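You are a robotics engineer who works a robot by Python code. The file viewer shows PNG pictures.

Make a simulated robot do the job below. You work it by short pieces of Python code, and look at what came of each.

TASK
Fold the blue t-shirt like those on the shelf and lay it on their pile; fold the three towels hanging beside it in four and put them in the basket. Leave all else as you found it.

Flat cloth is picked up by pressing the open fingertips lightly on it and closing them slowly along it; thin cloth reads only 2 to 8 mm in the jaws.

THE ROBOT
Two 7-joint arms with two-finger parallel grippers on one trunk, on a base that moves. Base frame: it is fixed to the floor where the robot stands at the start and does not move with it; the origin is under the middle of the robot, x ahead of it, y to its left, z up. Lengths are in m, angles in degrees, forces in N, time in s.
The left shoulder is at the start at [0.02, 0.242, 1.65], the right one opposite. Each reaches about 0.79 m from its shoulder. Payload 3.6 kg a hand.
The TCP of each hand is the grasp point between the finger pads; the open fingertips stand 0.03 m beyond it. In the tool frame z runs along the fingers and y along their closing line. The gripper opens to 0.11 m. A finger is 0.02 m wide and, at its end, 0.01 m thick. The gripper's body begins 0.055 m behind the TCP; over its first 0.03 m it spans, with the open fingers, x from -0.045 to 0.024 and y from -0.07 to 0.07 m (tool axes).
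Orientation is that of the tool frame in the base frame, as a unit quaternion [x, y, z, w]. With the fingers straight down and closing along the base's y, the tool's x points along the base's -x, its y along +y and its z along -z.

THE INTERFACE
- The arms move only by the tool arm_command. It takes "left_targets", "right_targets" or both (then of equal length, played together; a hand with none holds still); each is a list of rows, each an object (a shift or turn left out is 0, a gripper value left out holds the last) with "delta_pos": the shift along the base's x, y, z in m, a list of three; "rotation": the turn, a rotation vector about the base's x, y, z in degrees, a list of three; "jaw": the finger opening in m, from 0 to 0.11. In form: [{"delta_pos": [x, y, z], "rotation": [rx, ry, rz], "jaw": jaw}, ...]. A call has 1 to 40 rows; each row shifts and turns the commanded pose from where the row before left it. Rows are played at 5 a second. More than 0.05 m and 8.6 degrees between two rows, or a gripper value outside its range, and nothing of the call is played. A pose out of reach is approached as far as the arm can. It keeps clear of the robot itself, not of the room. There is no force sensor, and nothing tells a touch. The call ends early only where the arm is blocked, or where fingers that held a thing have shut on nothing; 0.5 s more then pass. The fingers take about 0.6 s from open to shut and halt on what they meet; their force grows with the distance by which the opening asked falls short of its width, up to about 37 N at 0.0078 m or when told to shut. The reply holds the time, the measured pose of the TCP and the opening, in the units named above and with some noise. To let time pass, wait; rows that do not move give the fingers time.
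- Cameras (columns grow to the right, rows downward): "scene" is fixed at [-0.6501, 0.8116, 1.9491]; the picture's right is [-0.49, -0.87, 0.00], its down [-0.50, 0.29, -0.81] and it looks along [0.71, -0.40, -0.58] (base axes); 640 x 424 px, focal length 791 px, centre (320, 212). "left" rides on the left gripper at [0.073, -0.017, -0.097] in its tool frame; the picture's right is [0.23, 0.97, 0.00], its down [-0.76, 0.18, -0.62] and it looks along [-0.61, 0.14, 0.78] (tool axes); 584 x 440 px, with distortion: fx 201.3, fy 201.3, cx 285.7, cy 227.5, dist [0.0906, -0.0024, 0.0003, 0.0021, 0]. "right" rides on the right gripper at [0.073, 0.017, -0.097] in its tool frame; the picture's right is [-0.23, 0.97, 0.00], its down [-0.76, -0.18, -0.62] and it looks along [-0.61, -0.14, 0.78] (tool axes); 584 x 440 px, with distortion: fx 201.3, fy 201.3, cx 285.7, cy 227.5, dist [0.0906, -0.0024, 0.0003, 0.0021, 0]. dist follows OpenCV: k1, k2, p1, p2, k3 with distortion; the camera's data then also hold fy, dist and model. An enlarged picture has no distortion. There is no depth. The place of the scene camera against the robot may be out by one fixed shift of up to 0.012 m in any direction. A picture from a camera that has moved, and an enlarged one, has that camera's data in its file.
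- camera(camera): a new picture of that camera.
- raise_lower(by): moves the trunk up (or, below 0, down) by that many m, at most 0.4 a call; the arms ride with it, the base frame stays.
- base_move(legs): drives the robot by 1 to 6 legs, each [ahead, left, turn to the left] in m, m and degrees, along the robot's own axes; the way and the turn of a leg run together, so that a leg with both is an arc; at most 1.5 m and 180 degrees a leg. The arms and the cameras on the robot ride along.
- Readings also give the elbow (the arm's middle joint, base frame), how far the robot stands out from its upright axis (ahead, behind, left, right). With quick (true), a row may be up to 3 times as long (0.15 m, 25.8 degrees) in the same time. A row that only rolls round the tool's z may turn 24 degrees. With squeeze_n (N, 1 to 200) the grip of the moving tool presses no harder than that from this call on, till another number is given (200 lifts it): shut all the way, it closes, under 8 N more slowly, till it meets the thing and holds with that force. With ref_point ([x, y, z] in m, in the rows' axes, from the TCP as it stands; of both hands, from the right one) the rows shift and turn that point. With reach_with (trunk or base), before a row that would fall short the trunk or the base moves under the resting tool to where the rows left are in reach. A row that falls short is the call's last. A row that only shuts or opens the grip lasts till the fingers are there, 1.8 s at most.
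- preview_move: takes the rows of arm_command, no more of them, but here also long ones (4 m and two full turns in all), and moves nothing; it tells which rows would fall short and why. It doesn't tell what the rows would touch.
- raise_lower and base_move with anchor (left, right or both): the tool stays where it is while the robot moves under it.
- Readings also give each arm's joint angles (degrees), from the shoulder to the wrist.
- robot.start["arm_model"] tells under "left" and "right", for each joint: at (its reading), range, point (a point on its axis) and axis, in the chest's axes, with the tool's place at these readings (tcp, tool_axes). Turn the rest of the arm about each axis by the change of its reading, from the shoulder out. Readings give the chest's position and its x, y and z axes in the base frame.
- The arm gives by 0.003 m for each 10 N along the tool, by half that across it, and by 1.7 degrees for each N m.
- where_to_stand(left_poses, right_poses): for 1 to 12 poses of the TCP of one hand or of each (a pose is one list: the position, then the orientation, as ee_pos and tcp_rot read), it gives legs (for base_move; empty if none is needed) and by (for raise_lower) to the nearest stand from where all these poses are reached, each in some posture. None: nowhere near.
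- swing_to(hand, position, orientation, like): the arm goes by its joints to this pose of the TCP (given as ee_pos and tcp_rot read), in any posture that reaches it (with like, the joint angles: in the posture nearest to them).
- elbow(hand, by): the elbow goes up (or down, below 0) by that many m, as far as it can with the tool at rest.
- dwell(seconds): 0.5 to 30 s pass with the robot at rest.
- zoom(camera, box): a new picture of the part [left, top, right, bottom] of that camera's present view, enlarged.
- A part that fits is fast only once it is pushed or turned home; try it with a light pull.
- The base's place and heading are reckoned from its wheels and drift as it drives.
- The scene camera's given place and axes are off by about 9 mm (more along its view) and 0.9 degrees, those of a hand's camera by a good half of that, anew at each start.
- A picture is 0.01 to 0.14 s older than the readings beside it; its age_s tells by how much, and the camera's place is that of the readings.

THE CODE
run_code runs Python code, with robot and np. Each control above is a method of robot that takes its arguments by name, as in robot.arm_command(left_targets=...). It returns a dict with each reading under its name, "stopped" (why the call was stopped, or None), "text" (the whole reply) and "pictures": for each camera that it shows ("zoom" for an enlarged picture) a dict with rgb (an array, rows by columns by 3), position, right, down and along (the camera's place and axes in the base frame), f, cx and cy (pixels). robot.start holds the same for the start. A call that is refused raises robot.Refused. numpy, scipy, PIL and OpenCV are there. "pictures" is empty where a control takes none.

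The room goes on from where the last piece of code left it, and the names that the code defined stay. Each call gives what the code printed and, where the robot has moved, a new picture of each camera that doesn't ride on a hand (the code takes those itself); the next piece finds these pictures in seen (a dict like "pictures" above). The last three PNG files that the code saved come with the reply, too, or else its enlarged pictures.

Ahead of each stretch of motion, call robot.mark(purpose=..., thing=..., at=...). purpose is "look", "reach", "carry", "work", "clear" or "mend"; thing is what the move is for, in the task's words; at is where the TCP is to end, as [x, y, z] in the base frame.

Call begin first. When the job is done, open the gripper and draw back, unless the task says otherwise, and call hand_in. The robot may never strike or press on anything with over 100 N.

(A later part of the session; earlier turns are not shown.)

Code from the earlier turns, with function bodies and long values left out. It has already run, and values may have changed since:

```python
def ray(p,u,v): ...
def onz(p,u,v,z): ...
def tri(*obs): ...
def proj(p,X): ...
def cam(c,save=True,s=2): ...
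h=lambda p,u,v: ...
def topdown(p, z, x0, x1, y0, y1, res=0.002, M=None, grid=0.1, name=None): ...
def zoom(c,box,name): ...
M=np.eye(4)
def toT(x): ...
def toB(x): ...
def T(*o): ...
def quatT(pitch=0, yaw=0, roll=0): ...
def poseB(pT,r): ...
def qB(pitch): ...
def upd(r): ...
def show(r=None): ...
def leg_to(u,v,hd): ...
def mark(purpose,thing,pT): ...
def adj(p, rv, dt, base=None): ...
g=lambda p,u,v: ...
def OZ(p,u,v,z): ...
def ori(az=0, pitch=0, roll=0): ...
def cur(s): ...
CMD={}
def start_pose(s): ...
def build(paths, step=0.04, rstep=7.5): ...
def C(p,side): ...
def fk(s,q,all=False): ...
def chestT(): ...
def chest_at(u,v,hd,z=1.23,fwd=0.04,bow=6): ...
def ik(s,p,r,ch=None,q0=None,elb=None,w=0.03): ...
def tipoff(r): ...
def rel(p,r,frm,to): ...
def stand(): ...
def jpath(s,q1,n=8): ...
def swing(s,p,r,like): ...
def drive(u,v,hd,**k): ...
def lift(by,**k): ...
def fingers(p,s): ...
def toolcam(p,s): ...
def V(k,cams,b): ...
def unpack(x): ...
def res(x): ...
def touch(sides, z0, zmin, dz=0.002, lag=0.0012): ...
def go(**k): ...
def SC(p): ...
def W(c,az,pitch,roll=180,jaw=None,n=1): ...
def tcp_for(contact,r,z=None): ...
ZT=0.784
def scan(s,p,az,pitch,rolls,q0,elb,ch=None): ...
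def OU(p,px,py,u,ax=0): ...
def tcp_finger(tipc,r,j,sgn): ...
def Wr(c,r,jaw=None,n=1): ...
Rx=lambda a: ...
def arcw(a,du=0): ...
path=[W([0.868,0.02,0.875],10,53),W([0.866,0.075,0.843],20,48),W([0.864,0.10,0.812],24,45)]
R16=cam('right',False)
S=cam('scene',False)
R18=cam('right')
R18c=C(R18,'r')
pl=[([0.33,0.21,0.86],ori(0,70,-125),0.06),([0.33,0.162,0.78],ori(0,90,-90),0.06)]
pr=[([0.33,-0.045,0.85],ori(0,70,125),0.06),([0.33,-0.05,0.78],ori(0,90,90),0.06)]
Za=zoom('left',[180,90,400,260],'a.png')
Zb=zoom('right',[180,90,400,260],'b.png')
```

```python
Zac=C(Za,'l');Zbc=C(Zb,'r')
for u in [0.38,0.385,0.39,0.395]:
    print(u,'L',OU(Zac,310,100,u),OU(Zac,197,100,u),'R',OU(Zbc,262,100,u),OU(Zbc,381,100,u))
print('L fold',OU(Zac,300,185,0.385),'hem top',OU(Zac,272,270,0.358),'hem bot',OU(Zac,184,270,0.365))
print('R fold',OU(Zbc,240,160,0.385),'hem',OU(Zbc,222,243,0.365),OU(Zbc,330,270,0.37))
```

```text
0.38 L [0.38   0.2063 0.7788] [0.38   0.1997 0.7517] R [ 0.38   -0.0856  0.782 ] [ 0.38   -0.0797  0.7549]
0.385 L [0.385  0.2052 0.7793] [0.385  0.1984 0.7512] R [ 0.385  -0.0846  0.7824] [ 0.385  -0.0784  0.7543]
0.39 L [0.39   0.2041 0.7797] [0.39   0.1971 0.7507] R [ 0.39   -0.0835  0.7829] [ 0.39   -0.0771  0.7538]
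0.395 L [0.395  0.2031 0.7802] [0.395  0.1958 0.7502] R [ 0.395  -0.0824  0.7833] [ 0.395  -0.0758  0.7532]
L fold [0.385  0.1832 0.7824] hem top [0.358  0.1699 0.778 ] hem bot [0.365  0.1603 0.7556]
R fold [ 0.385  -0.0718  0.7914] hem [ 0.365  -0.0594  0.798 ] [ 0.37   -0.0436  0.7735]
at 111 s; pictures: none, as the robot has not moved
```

```python
go(left=[([0.35,0.163,0.776],None,None,2),([0.35,0.163,0.786],None,0.0,7),(None,None,None,2)],
   right=[([0.354,-0.052,0.781],None,None,2),([0.354,-0.052,0.792],None,0.0,7),(None,None,None,2)])
Za=zoom('left',[180,90,400,260],'a.png');Zb=zoom('right',[180,90,400,260],'b.png');Zs=zoom('scene',[260,300,420,424],'c.png')
```

```text
t 113.6 base T [-0.119  0.152] hd 0.2 chest [-0.079  0.155  1.231] bow 6.4 out [0.5, 0.29, 0.3, 0.39] travel [-0.345, 0.419]
  left [0.349 0.162 0.786] z [1. 0. 0.] y [-0. -0.  1.] jaw 0.0042 elb [0.071 0.388 0.945] [30.8, 3.5, -86.8, 60.7, -44.5, -88.5, 55.3]
  right [ 0.353 -0.052  0.792] z [ 1. -0.  0.] y [ 0.   -0.01 -1.  ] jaw 0.0073 elb [-0.07  -0.161  0.925] [-0.7, 16.3, -28.3, 82.2, -104.1, -39.5, 51.0]
at 114 s; pictures: scene, a.png, b.png, c.png
```

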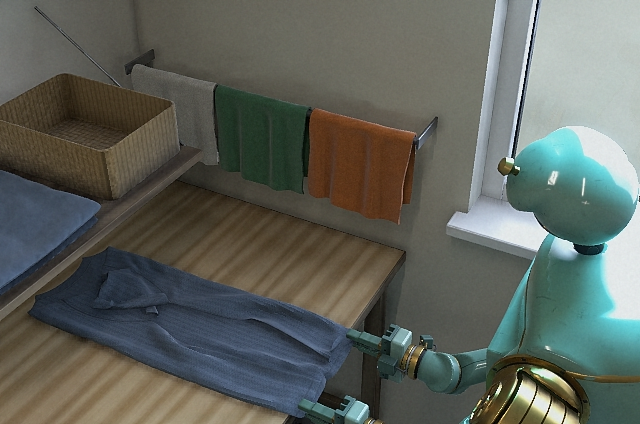

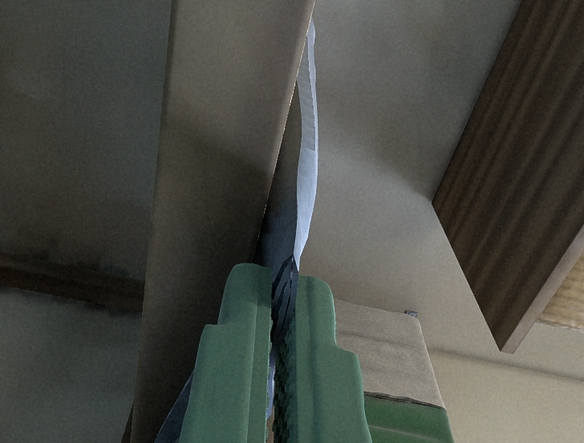

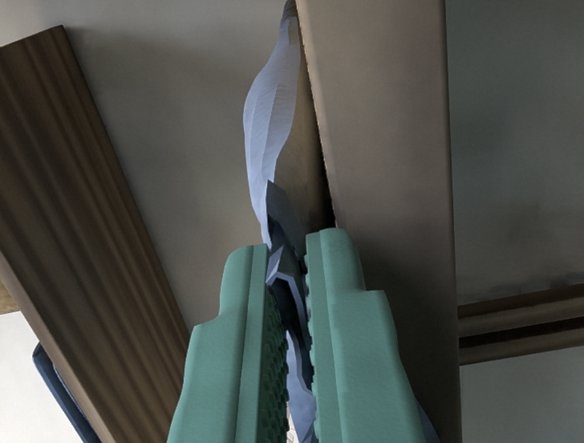

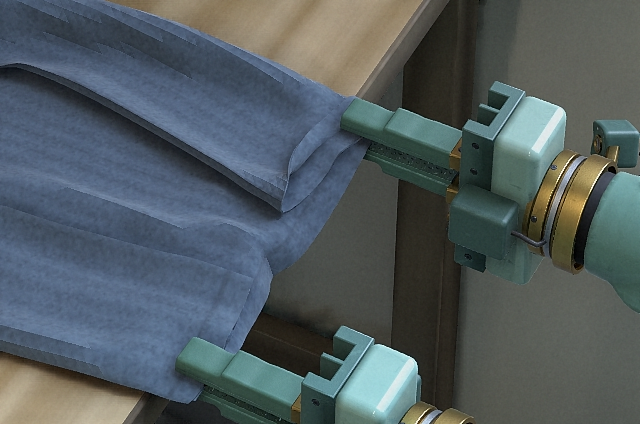

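```python
def pair(u,vc,z,pitch,sep,yaw=0,jaw=None,n=1):
    # fingertip positions of both hands, cameras outward
    d=np.array([-np.sin(np.radians(yaw)),np.cos(np.radians(yaw)),0]);c=np.array([u,vc,z])
    return Wr(c+d*sep/2,ori(yaw,pitch,-90),jaw,n),Wr(c-d*sep/2,ori(yaw,pitch,90),jaw,n)
def both(ws,**k): return go(left=[w[0] for w in ws],right=[w[1] for w in ws],**k)
mark('work','blue t-shirt',[0.31,0.17,1.10])
ws=[pair(0.372,0.055,0.83,78,0.224),pair(0.35,0.054,0.92,60,0.228),pair(0.335,0.053,1.0,50,0.228),pair(0.33,0.053,1.08,45,0.228)]
both(ws,step=0.03,preview=True)
both(ws,step=0.03)
S=cam('scene');topdown(SC(S),ZT+0.004,0.35,1.15,-0.42,0.5,M=M,res=0.001,grid=0.05,name='b.png');L=cam('left')
```

```text
12 rows; right hand would fall short: row 10, 11, 12 (row 10: joint 4 at its end (1 is at the shoulder); short by 0.028 m and 2.0 degrees; the last pose is in reach with the trunk moved by 0.05 m; with reach_with the robot looks for a place from which the rows are in reach)
t 117.7 base T [-0.119  0.152] hd 0.2 chest [-0.079  0.155  1.231] bow 6.4 out [0.46, 0.29, 0.35, 0.35] travel [-0.345, 0.419]
  left [0.31  0.166 1.047] z [ 0.75  0.   -0.67] y [ 0.67 -0.    0.75] jaw 0.0039 elb [0.246 0.445 1.187] [89.0, 13.9, -95.2, 125.1, 82.8, -132.4, 64.1]
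  right [ 0.312 -0.061  1.02 ] z [ 0.77 -0.01 -0.64] y [-0.64  0.   -0.77] jaw 0.0044 elb [-0.007 -0.14   0.925] [10.7, 10.9, -11.5, 143.9, 39.9, -120.3, -33.1]
at 118 s; pictures: scene, scene.png, b.png, left.png
```

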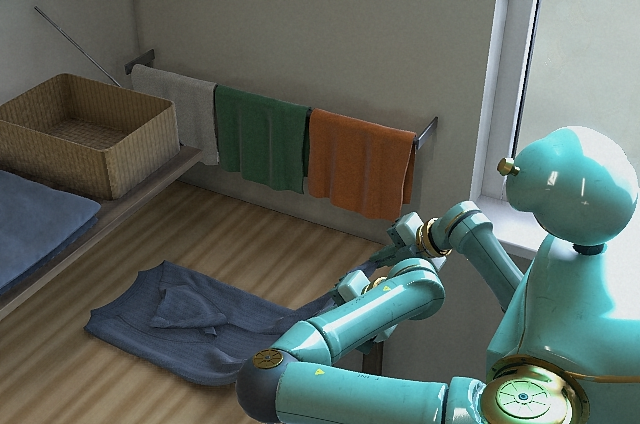

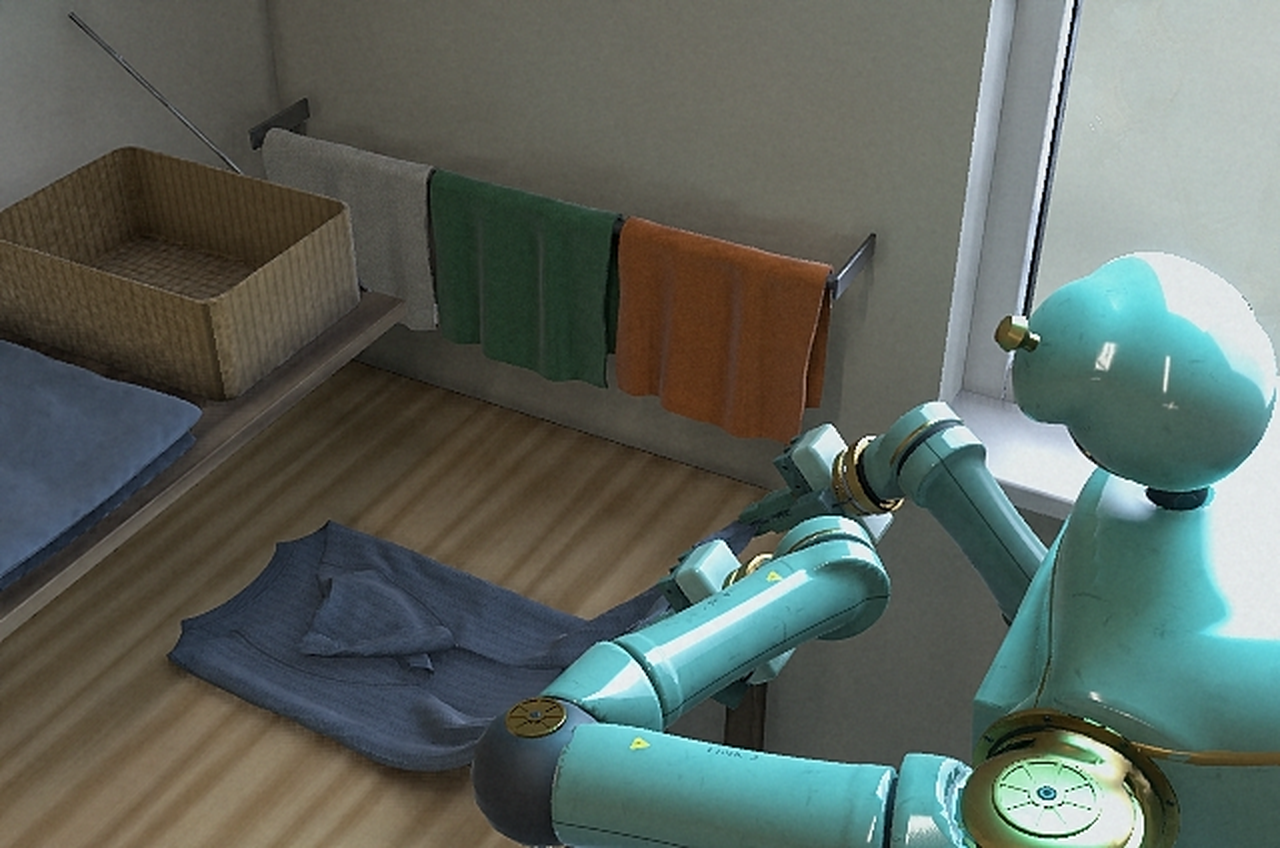

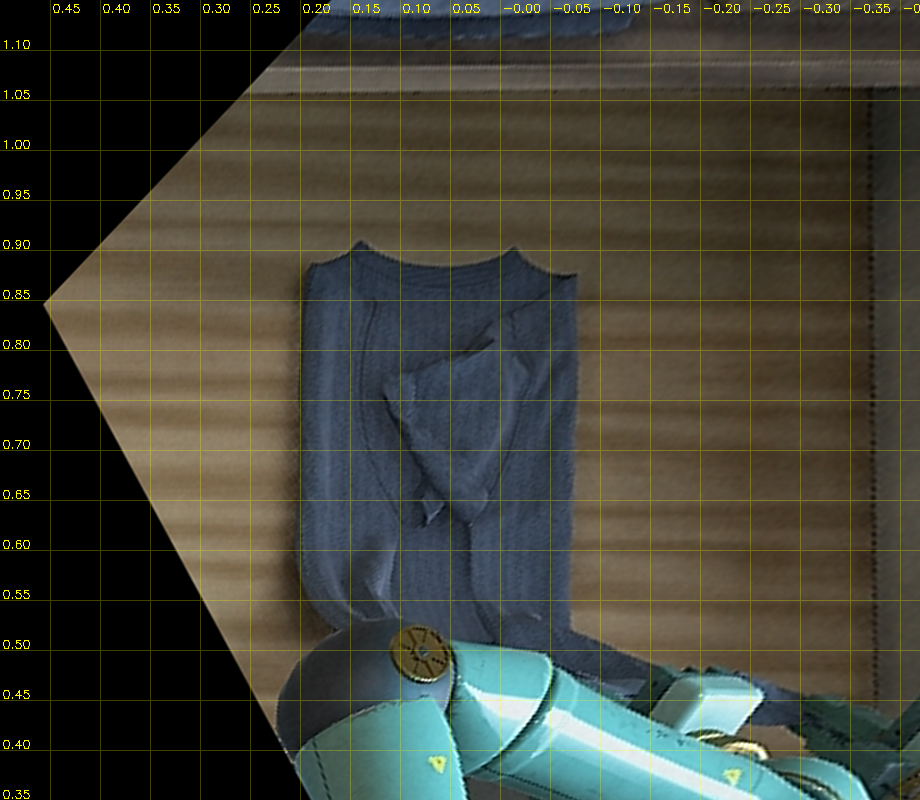

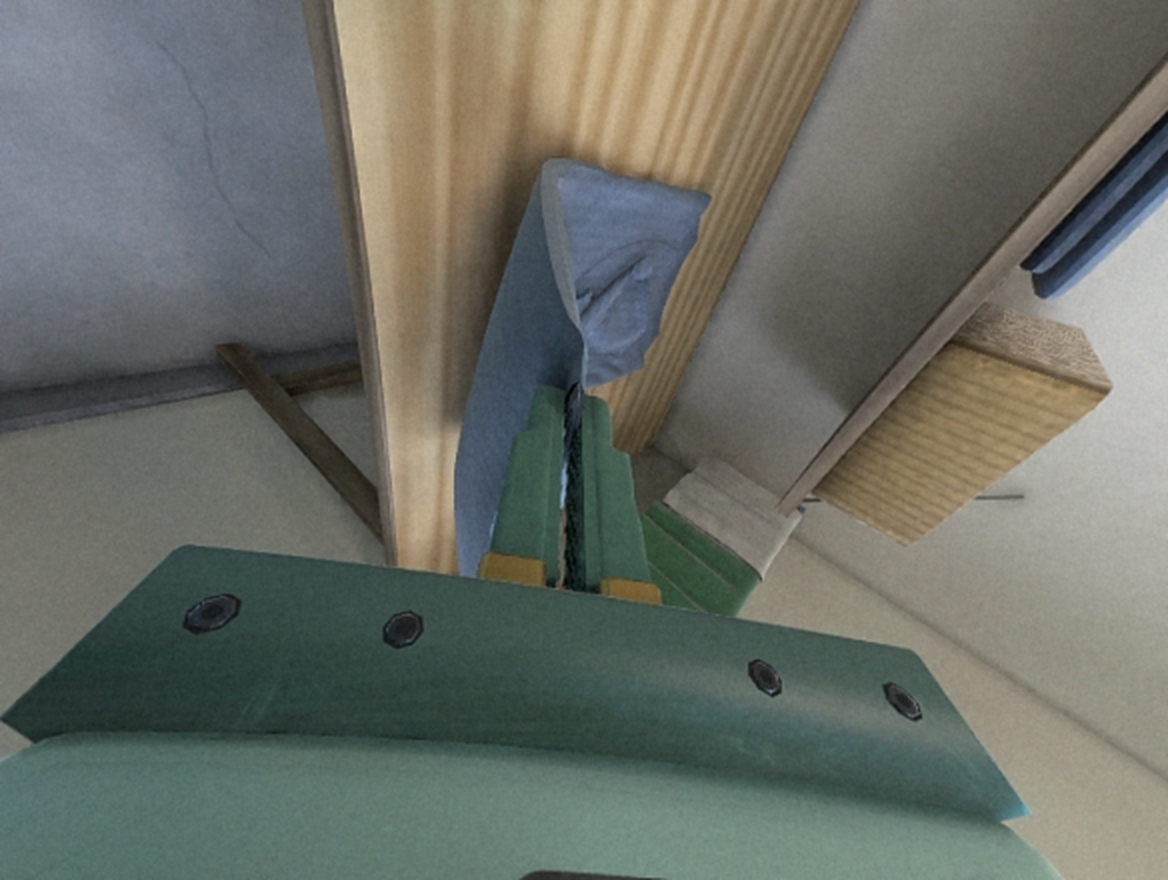

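```python
_go2=go
def go(**k):
    if not k.get('preview') and not k.pop('force',False):
        paths={s:k[s] for s in('left','right') if s in k}
        rows,_,_=build(paths,k.get('step',0.04),k.get('rstep',7.5))
        t=robot.preview_move(**{s+'_targets':rows[s][:40] for s in rows})['text']
        if 'fall short' in t and 'reach_with' not in k.get('kw',{}): raise RuntimeError(t)
    return _go2(**k)
CMD.clear()
both([pair(0.345,0.053,1.0,50,0.228,n=2)],quiet=True)
drive(-0.305,0.152,0)
S=cam('scene');topdown(SC(S),ZT+0.004,0.35,1.15,-0.42,0.5,M=M,res=0.001,grid=0.05,name='b.png');L=cam('left')
```

```text
t 121.2 base T [-0.302  0.155] hd 0.3 chest [-0.264  0.154  1.231] bow 6.3 out [0.47, 0.31, 0.36, 0.36] travel [-0.344, 0.419]
  left [0.137 0.165 1.019] z [ 0.77 -0.   -0.64] y [0.64 0.   0.77] jaw 0.0039 elb [0.058 0.447 1.164] [84.9, 14.5, -98.0, 122.3, 72.3, -127.9, 60.5]
  right [ 0.136 -0.063  1.019] z [ 0.77 -0.   -0.64] y [-0.64  0.   -0.77] jaw 0.0044 elb [-0.186 -0.144  0.926] [11.9, 11.4, -11.4, 141.9, 40.0, -118.8, -33.6]
at 122 s; pictures: scene, scene.png, b.png, left.png
```

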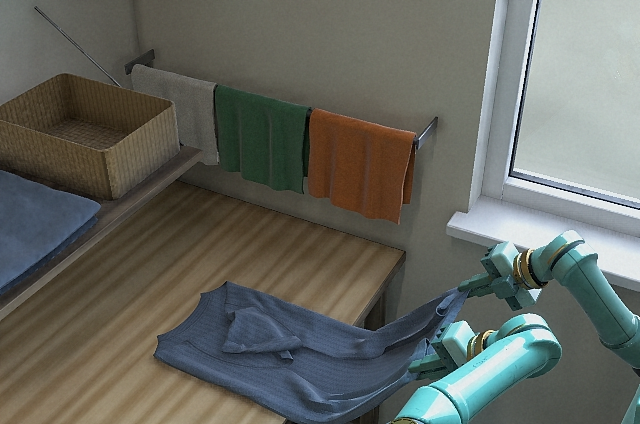

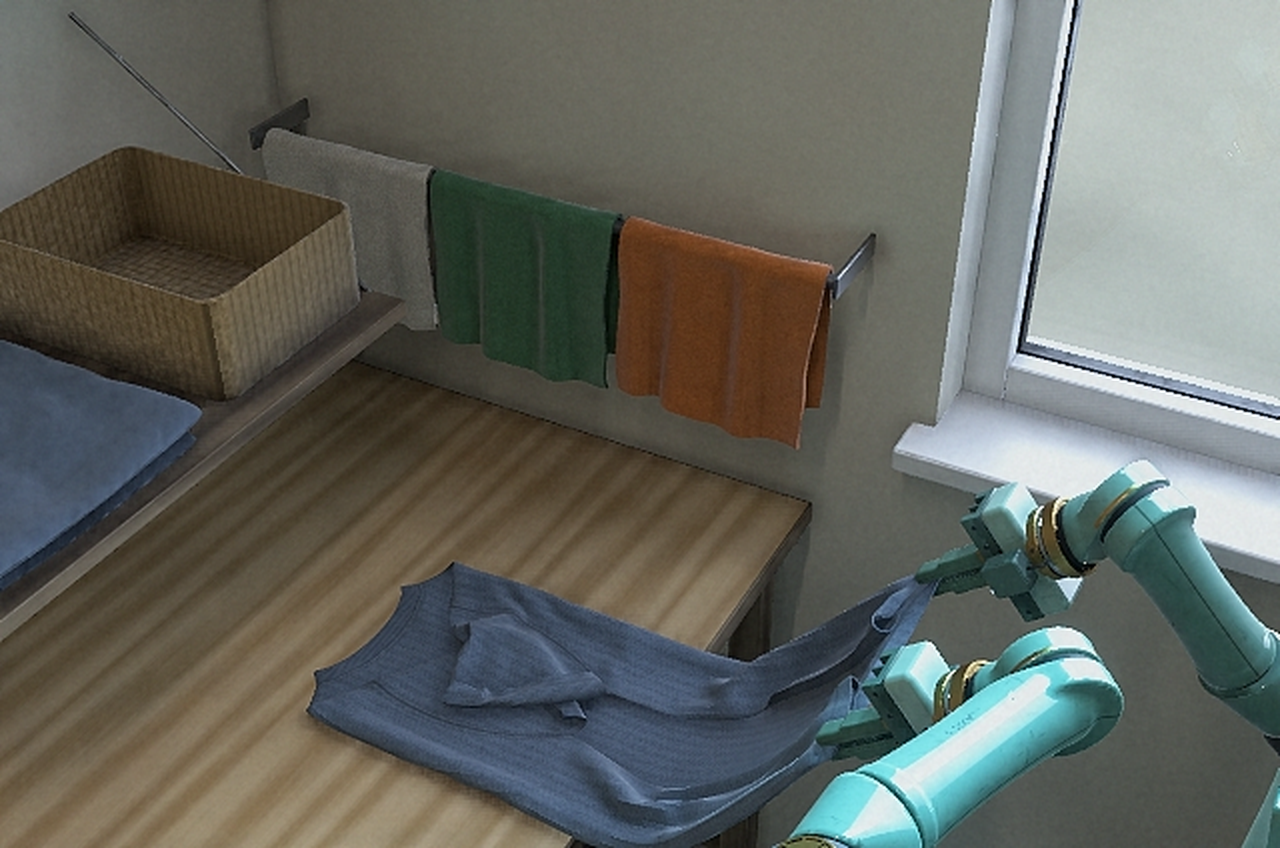

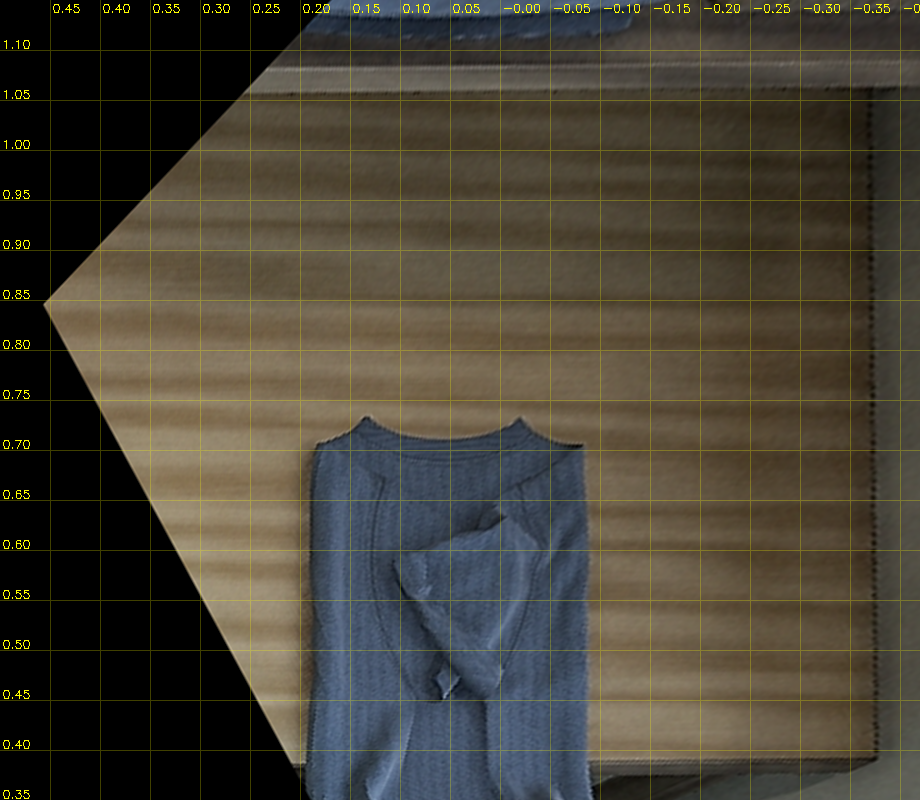

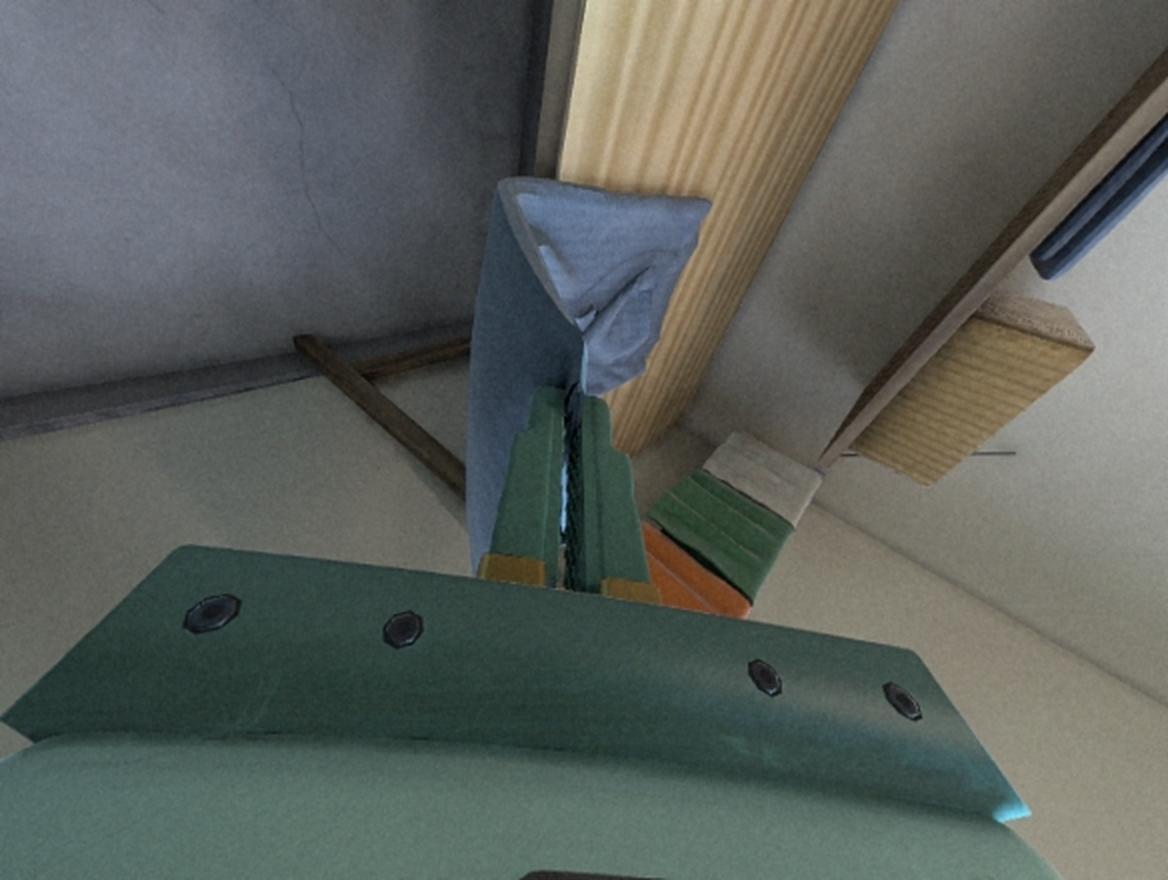

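```python
mark('work','blue t-shirt',[0.64,0.165,0.83])
both([pair(0.165,0.052,1.022,47,0.228,n=2),pair(0.195,0.052,1.045,42,0.228,n=2)],quiet=True)
drive(0.035,0.152,0)
S=cam('scene');L=cam('left');Rr=cam('right')
```

```text
t 127.5 base T [0.028 0.15 ] hd 0.0 chest [0.07  0.15  1.231] bow 6.4 out [0.51, 0.3, 0.36, 0.32] travel [-0.344, 0.419]
  left [0.508 0.162 1.066] z [ 0.67 -0.   -0.74] y [ 0.74 -0.    0.67] jaw 0.0039 elb [0.394 0.451 1.196] [90.1, 16.2, -88.0, 115.1, 83.8, -120.9, 45.7]
  right [ 0.509 -0.066  1.067] z [ 0.67  0.   -0.74] y [-0.74  0.   -0.67] jaw 0.0044 elb [ 0.239 -0.06   0.956] [29.8, -5.7, -2.5, 132.9, 56.9, -152.1, -28.5]
at 129 s; pictures: scene, scene.png, left.png, right.png
```

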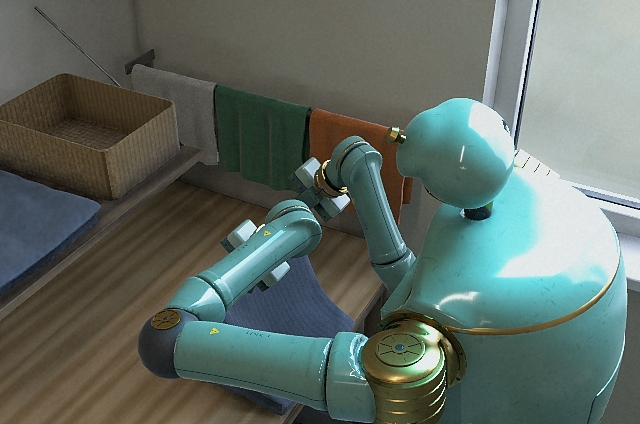

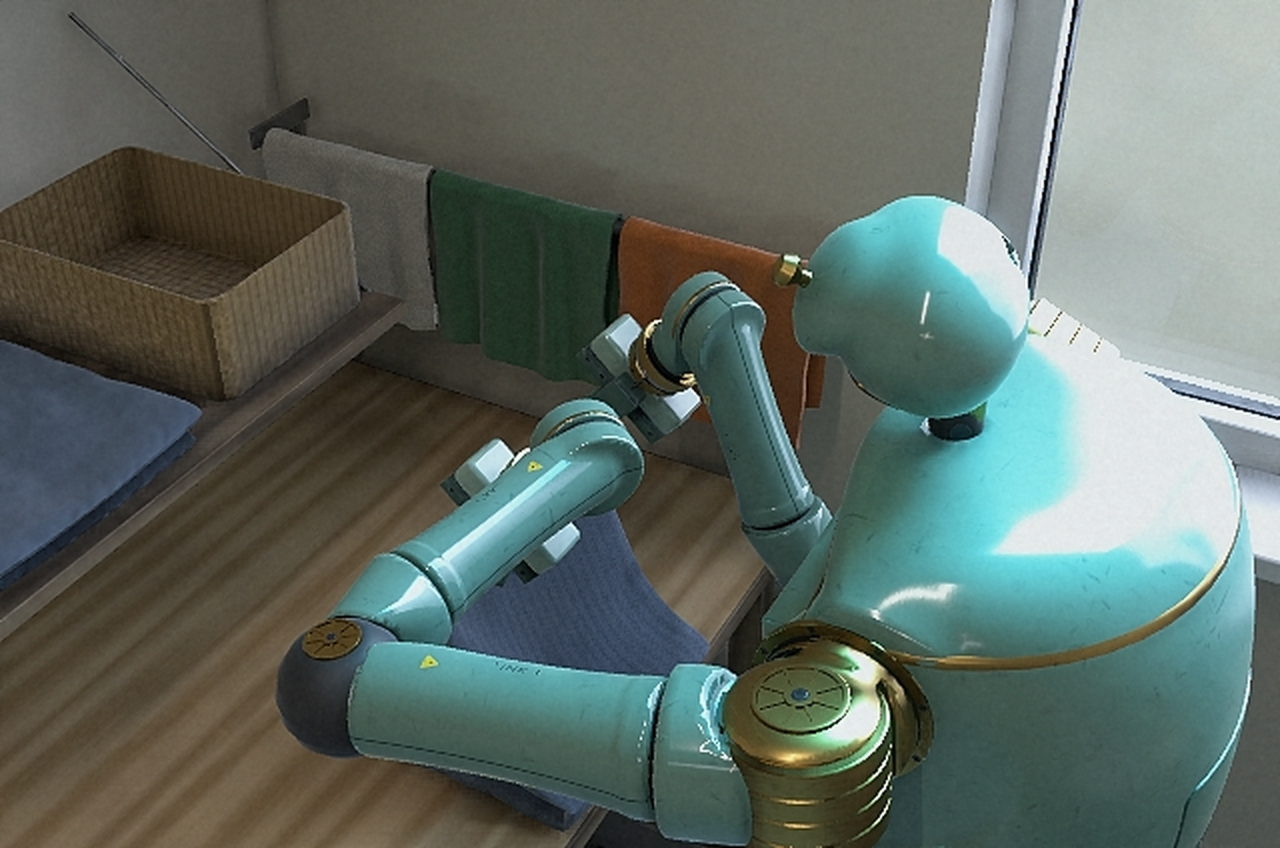

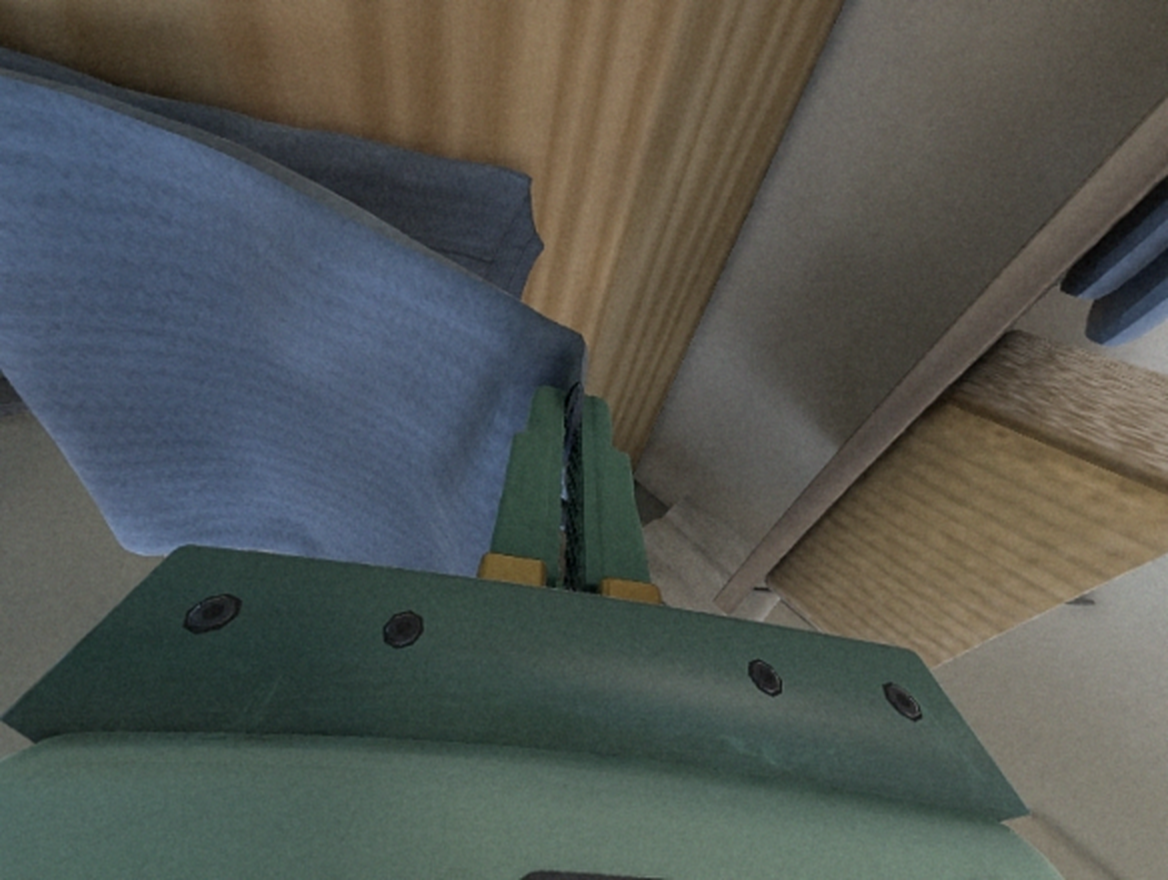

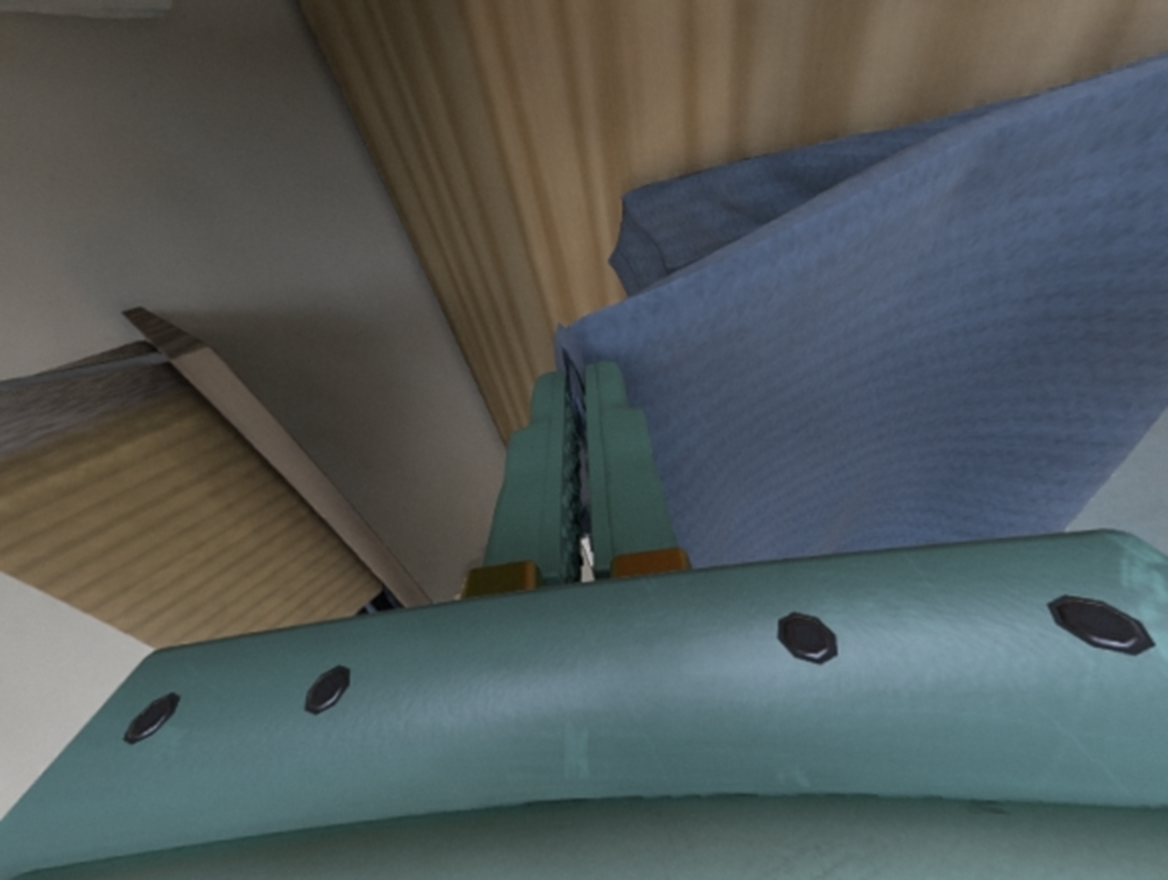

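```python
Lc=C(L,'l');Rc=C(Rr,'r')
print('shL',OZ(*h(Lc,531,177),0.785),'collarL',OZ(*h(Lc,544,246),0.785),'side',OZ(*h(Lc,200,105),0.787),'shR',OZ(*h(Rc,624,196),0.785),'collarR',OZ(*h(Rc,609,260),0.785),'side',OZ(*h(Rc,900,128),0.787))
ws=[pair(0.59,0.05,0.97,36,0.228),pair(0.635,0.05,0.89,28,0.228),pair(0.655,0.05,0.83,22,0.228),pair(0.655,0.05,0.805,20,0.228)]
both(ws,step=0.03,preview=True)
```

```text
shL [0.703 0.192 0.785] collarL [0.729 0.14  0.785] side [0.489 0.191 0.787] shR [ 0.703 -0.073  0.785] collarR [ 0.73  -0.023  0.785] side [ 0.516 -0.082  0.787]
12 rows; every row is in reach
at 129 s; pictures: scene
```

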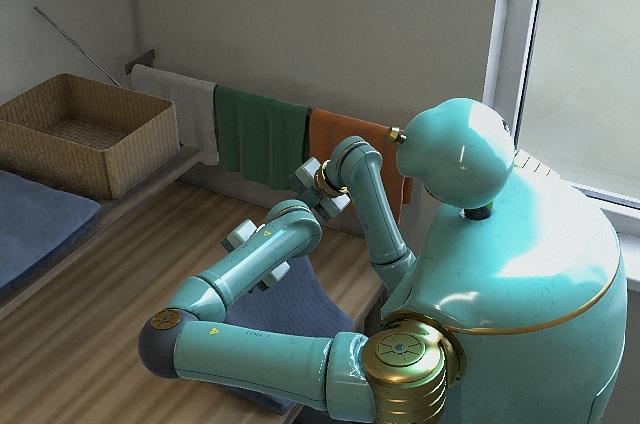

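```python
ws=[pair(0.595,0.054,0.97,36,0.228),pair(0.642,0.057,0.89,28,0.228),pair(0.665,0.058,0.83,22,0.228),pair(0.667,0.058,0.803,18,0.228)]
both(ws,step=0.03)
S=cam('scene');L=cam('left');Rr=cam('right')
```

```text
t 131.5 base T [0.028 0.15 ] hd 0.0 chest [0.068 0.15  1.231] bow 6.4 out [0.66, 0.3, 0.3, 0.33] travel [-0.344, 0.419]
  left [0.657 0.171 0.833] z [ 0.32  0.   -0.95] y [ 0.95 -0.    0.32] jaw 0.0042 elb [0.366 0.322 1.104] [71.4, -7.7, -82.5, 29.7, 74.4, -70.7, -26.4]
  right [ 0.657 -0.056  0.831] z [ 0.31  0.01 -0.95] y [-0.95  0.   -0.31] jaw 0.0044 elb [ 0.313 -0.114  1.012] [47.4, 6.0, -19.7, 57.5, 41.2, -92.9, -48.8]
at 132 s; pictures: scene, scene.png, left.png, right.png
```

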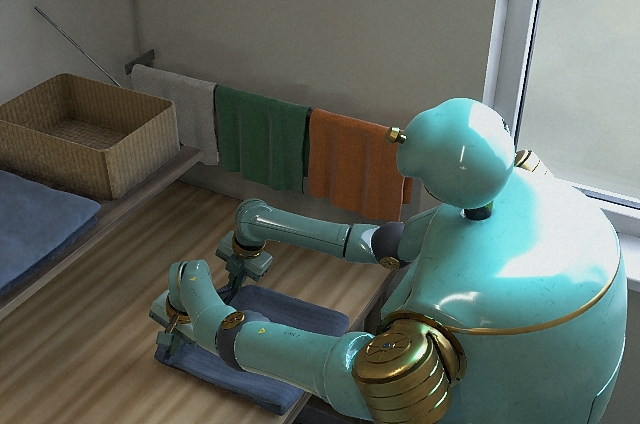

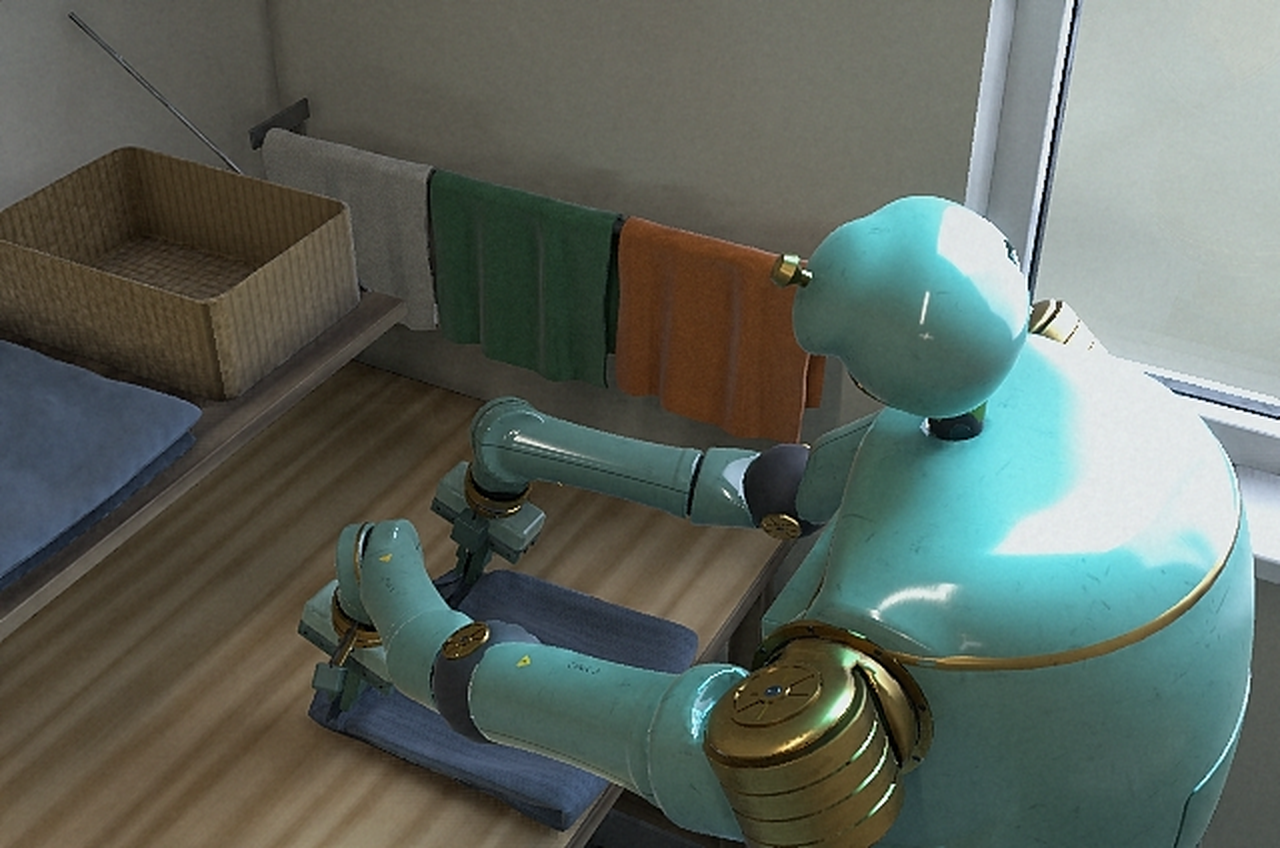

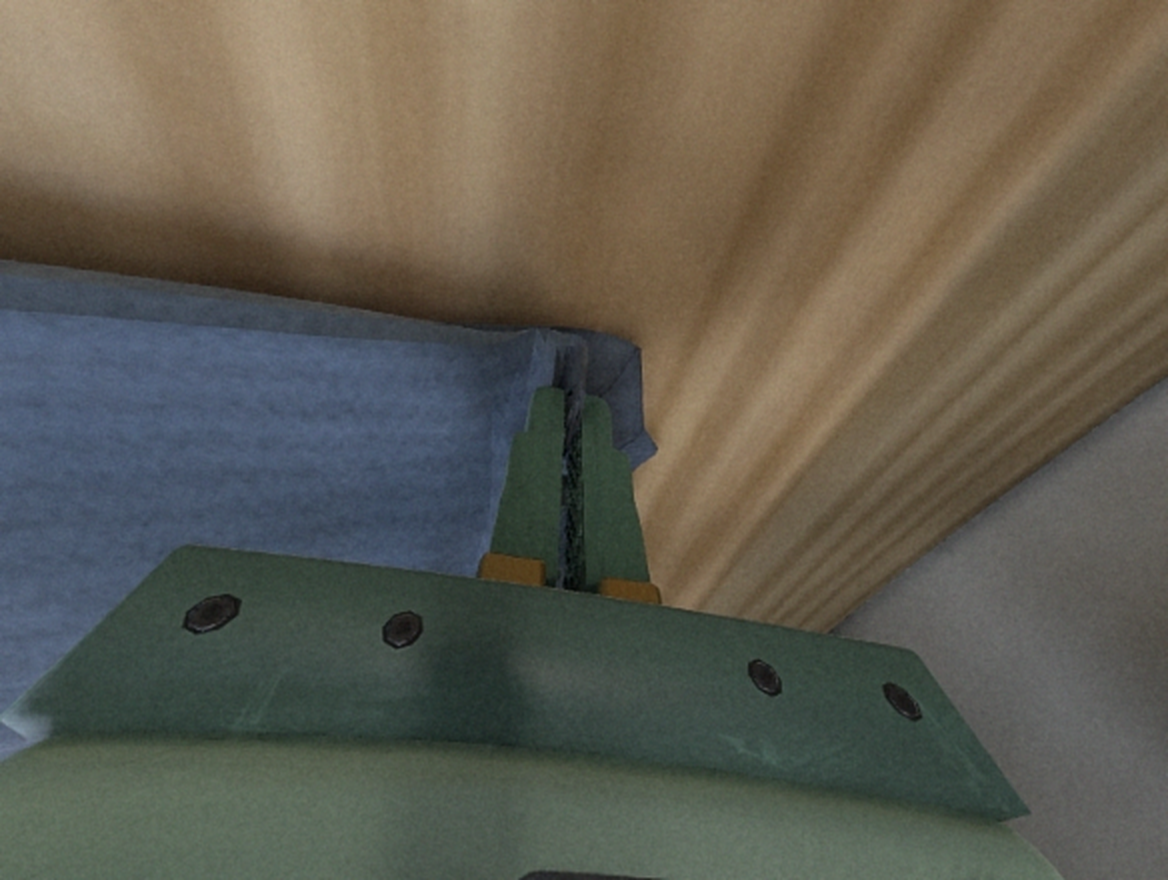

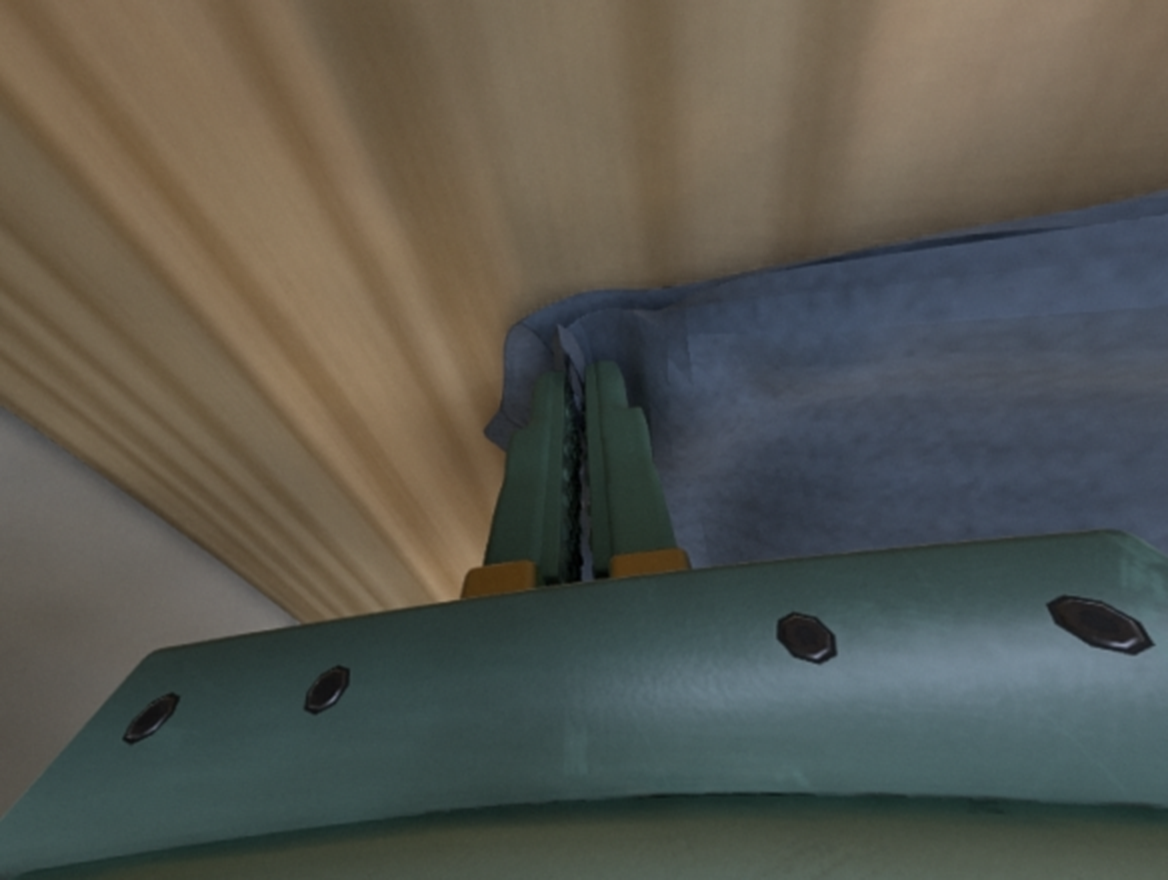

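```python
mark('clear','blue t-shirt',[0.60,0.17,0.92])
ws=[pair(0.678,0.058,0.806,22,0.228,jaw=0.025,n=3),pair(0.708,0.058,0.809,30,0.228,n=3),pair(0.70,0.058,0.86,34,0.228,n=2),pair(0.58,0.058,0.92,42,0.228,jaw=0.05)]
both(ws,step=0.03)
drive(-0.12,0.13,0)
S=cam('scene');topdown(SC(S),0.80,0.33,0.8,-0.2,0.3,M=M,res=0.0007,grid=0.05,name='b.png');L=cam('left');Rr=cam('right',False)
```

```text
t 135.1 base T [0.028 0.15 ] hd 0.0 chest [0.069 0.15  1.231] bow 6.4 out [0.58, 0.3, 0.36, 0.36] travel [-0.344, 0.419]
  left [0.559 0.173 0.943] z [ 0.67 -0.   -0.74] y [0.74 0.   0.67] jaw 0.0497 elb [0.374 0.455 1.117] [75.2, 17.0, -91.8, 99.8, 56.9, -99.1, 28.8]
  right [ 0.559 -0.057  0.942] z [ 0.67  0.   -0.74] y [-0.74 -0.   -0.67] jaw 0.0499 elb [ 0.197 -0.153  0.942] [22.0, 12.9, -16.3, 114.6, 36.4, -103.3, -37.8]
t 136.8 base T [-0.118  0.125] hd 0.1 chest [-0.079  0.13   1.23 ] bow 6.3 out [0.58, 0.29, 0.36, 0.36] travel [-0.344, 0.419]
  left [0.411 0.152 0.943] z [ 0.67  0.   -0.74] y [0.74 0.   0.67] jaw 0.0497 elb [0.227 0.435 1.117] [75.2, 16.8, -92.1, 99.7, 56.7, -99.5, 29.1]
  right [ 0.412 -0.076  0.943] z [ 0.67  0.01 -0.74] y [-0.74 -0.   -0.67] jaw 0.0499 elb [ 0.051 -0.173  0.942] [22.1, 12.8, -16.2, 114.5, 36.5, -103.4, -37.8]
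at 137 s; pictures: scene, scene.png, b.png, left.png
```

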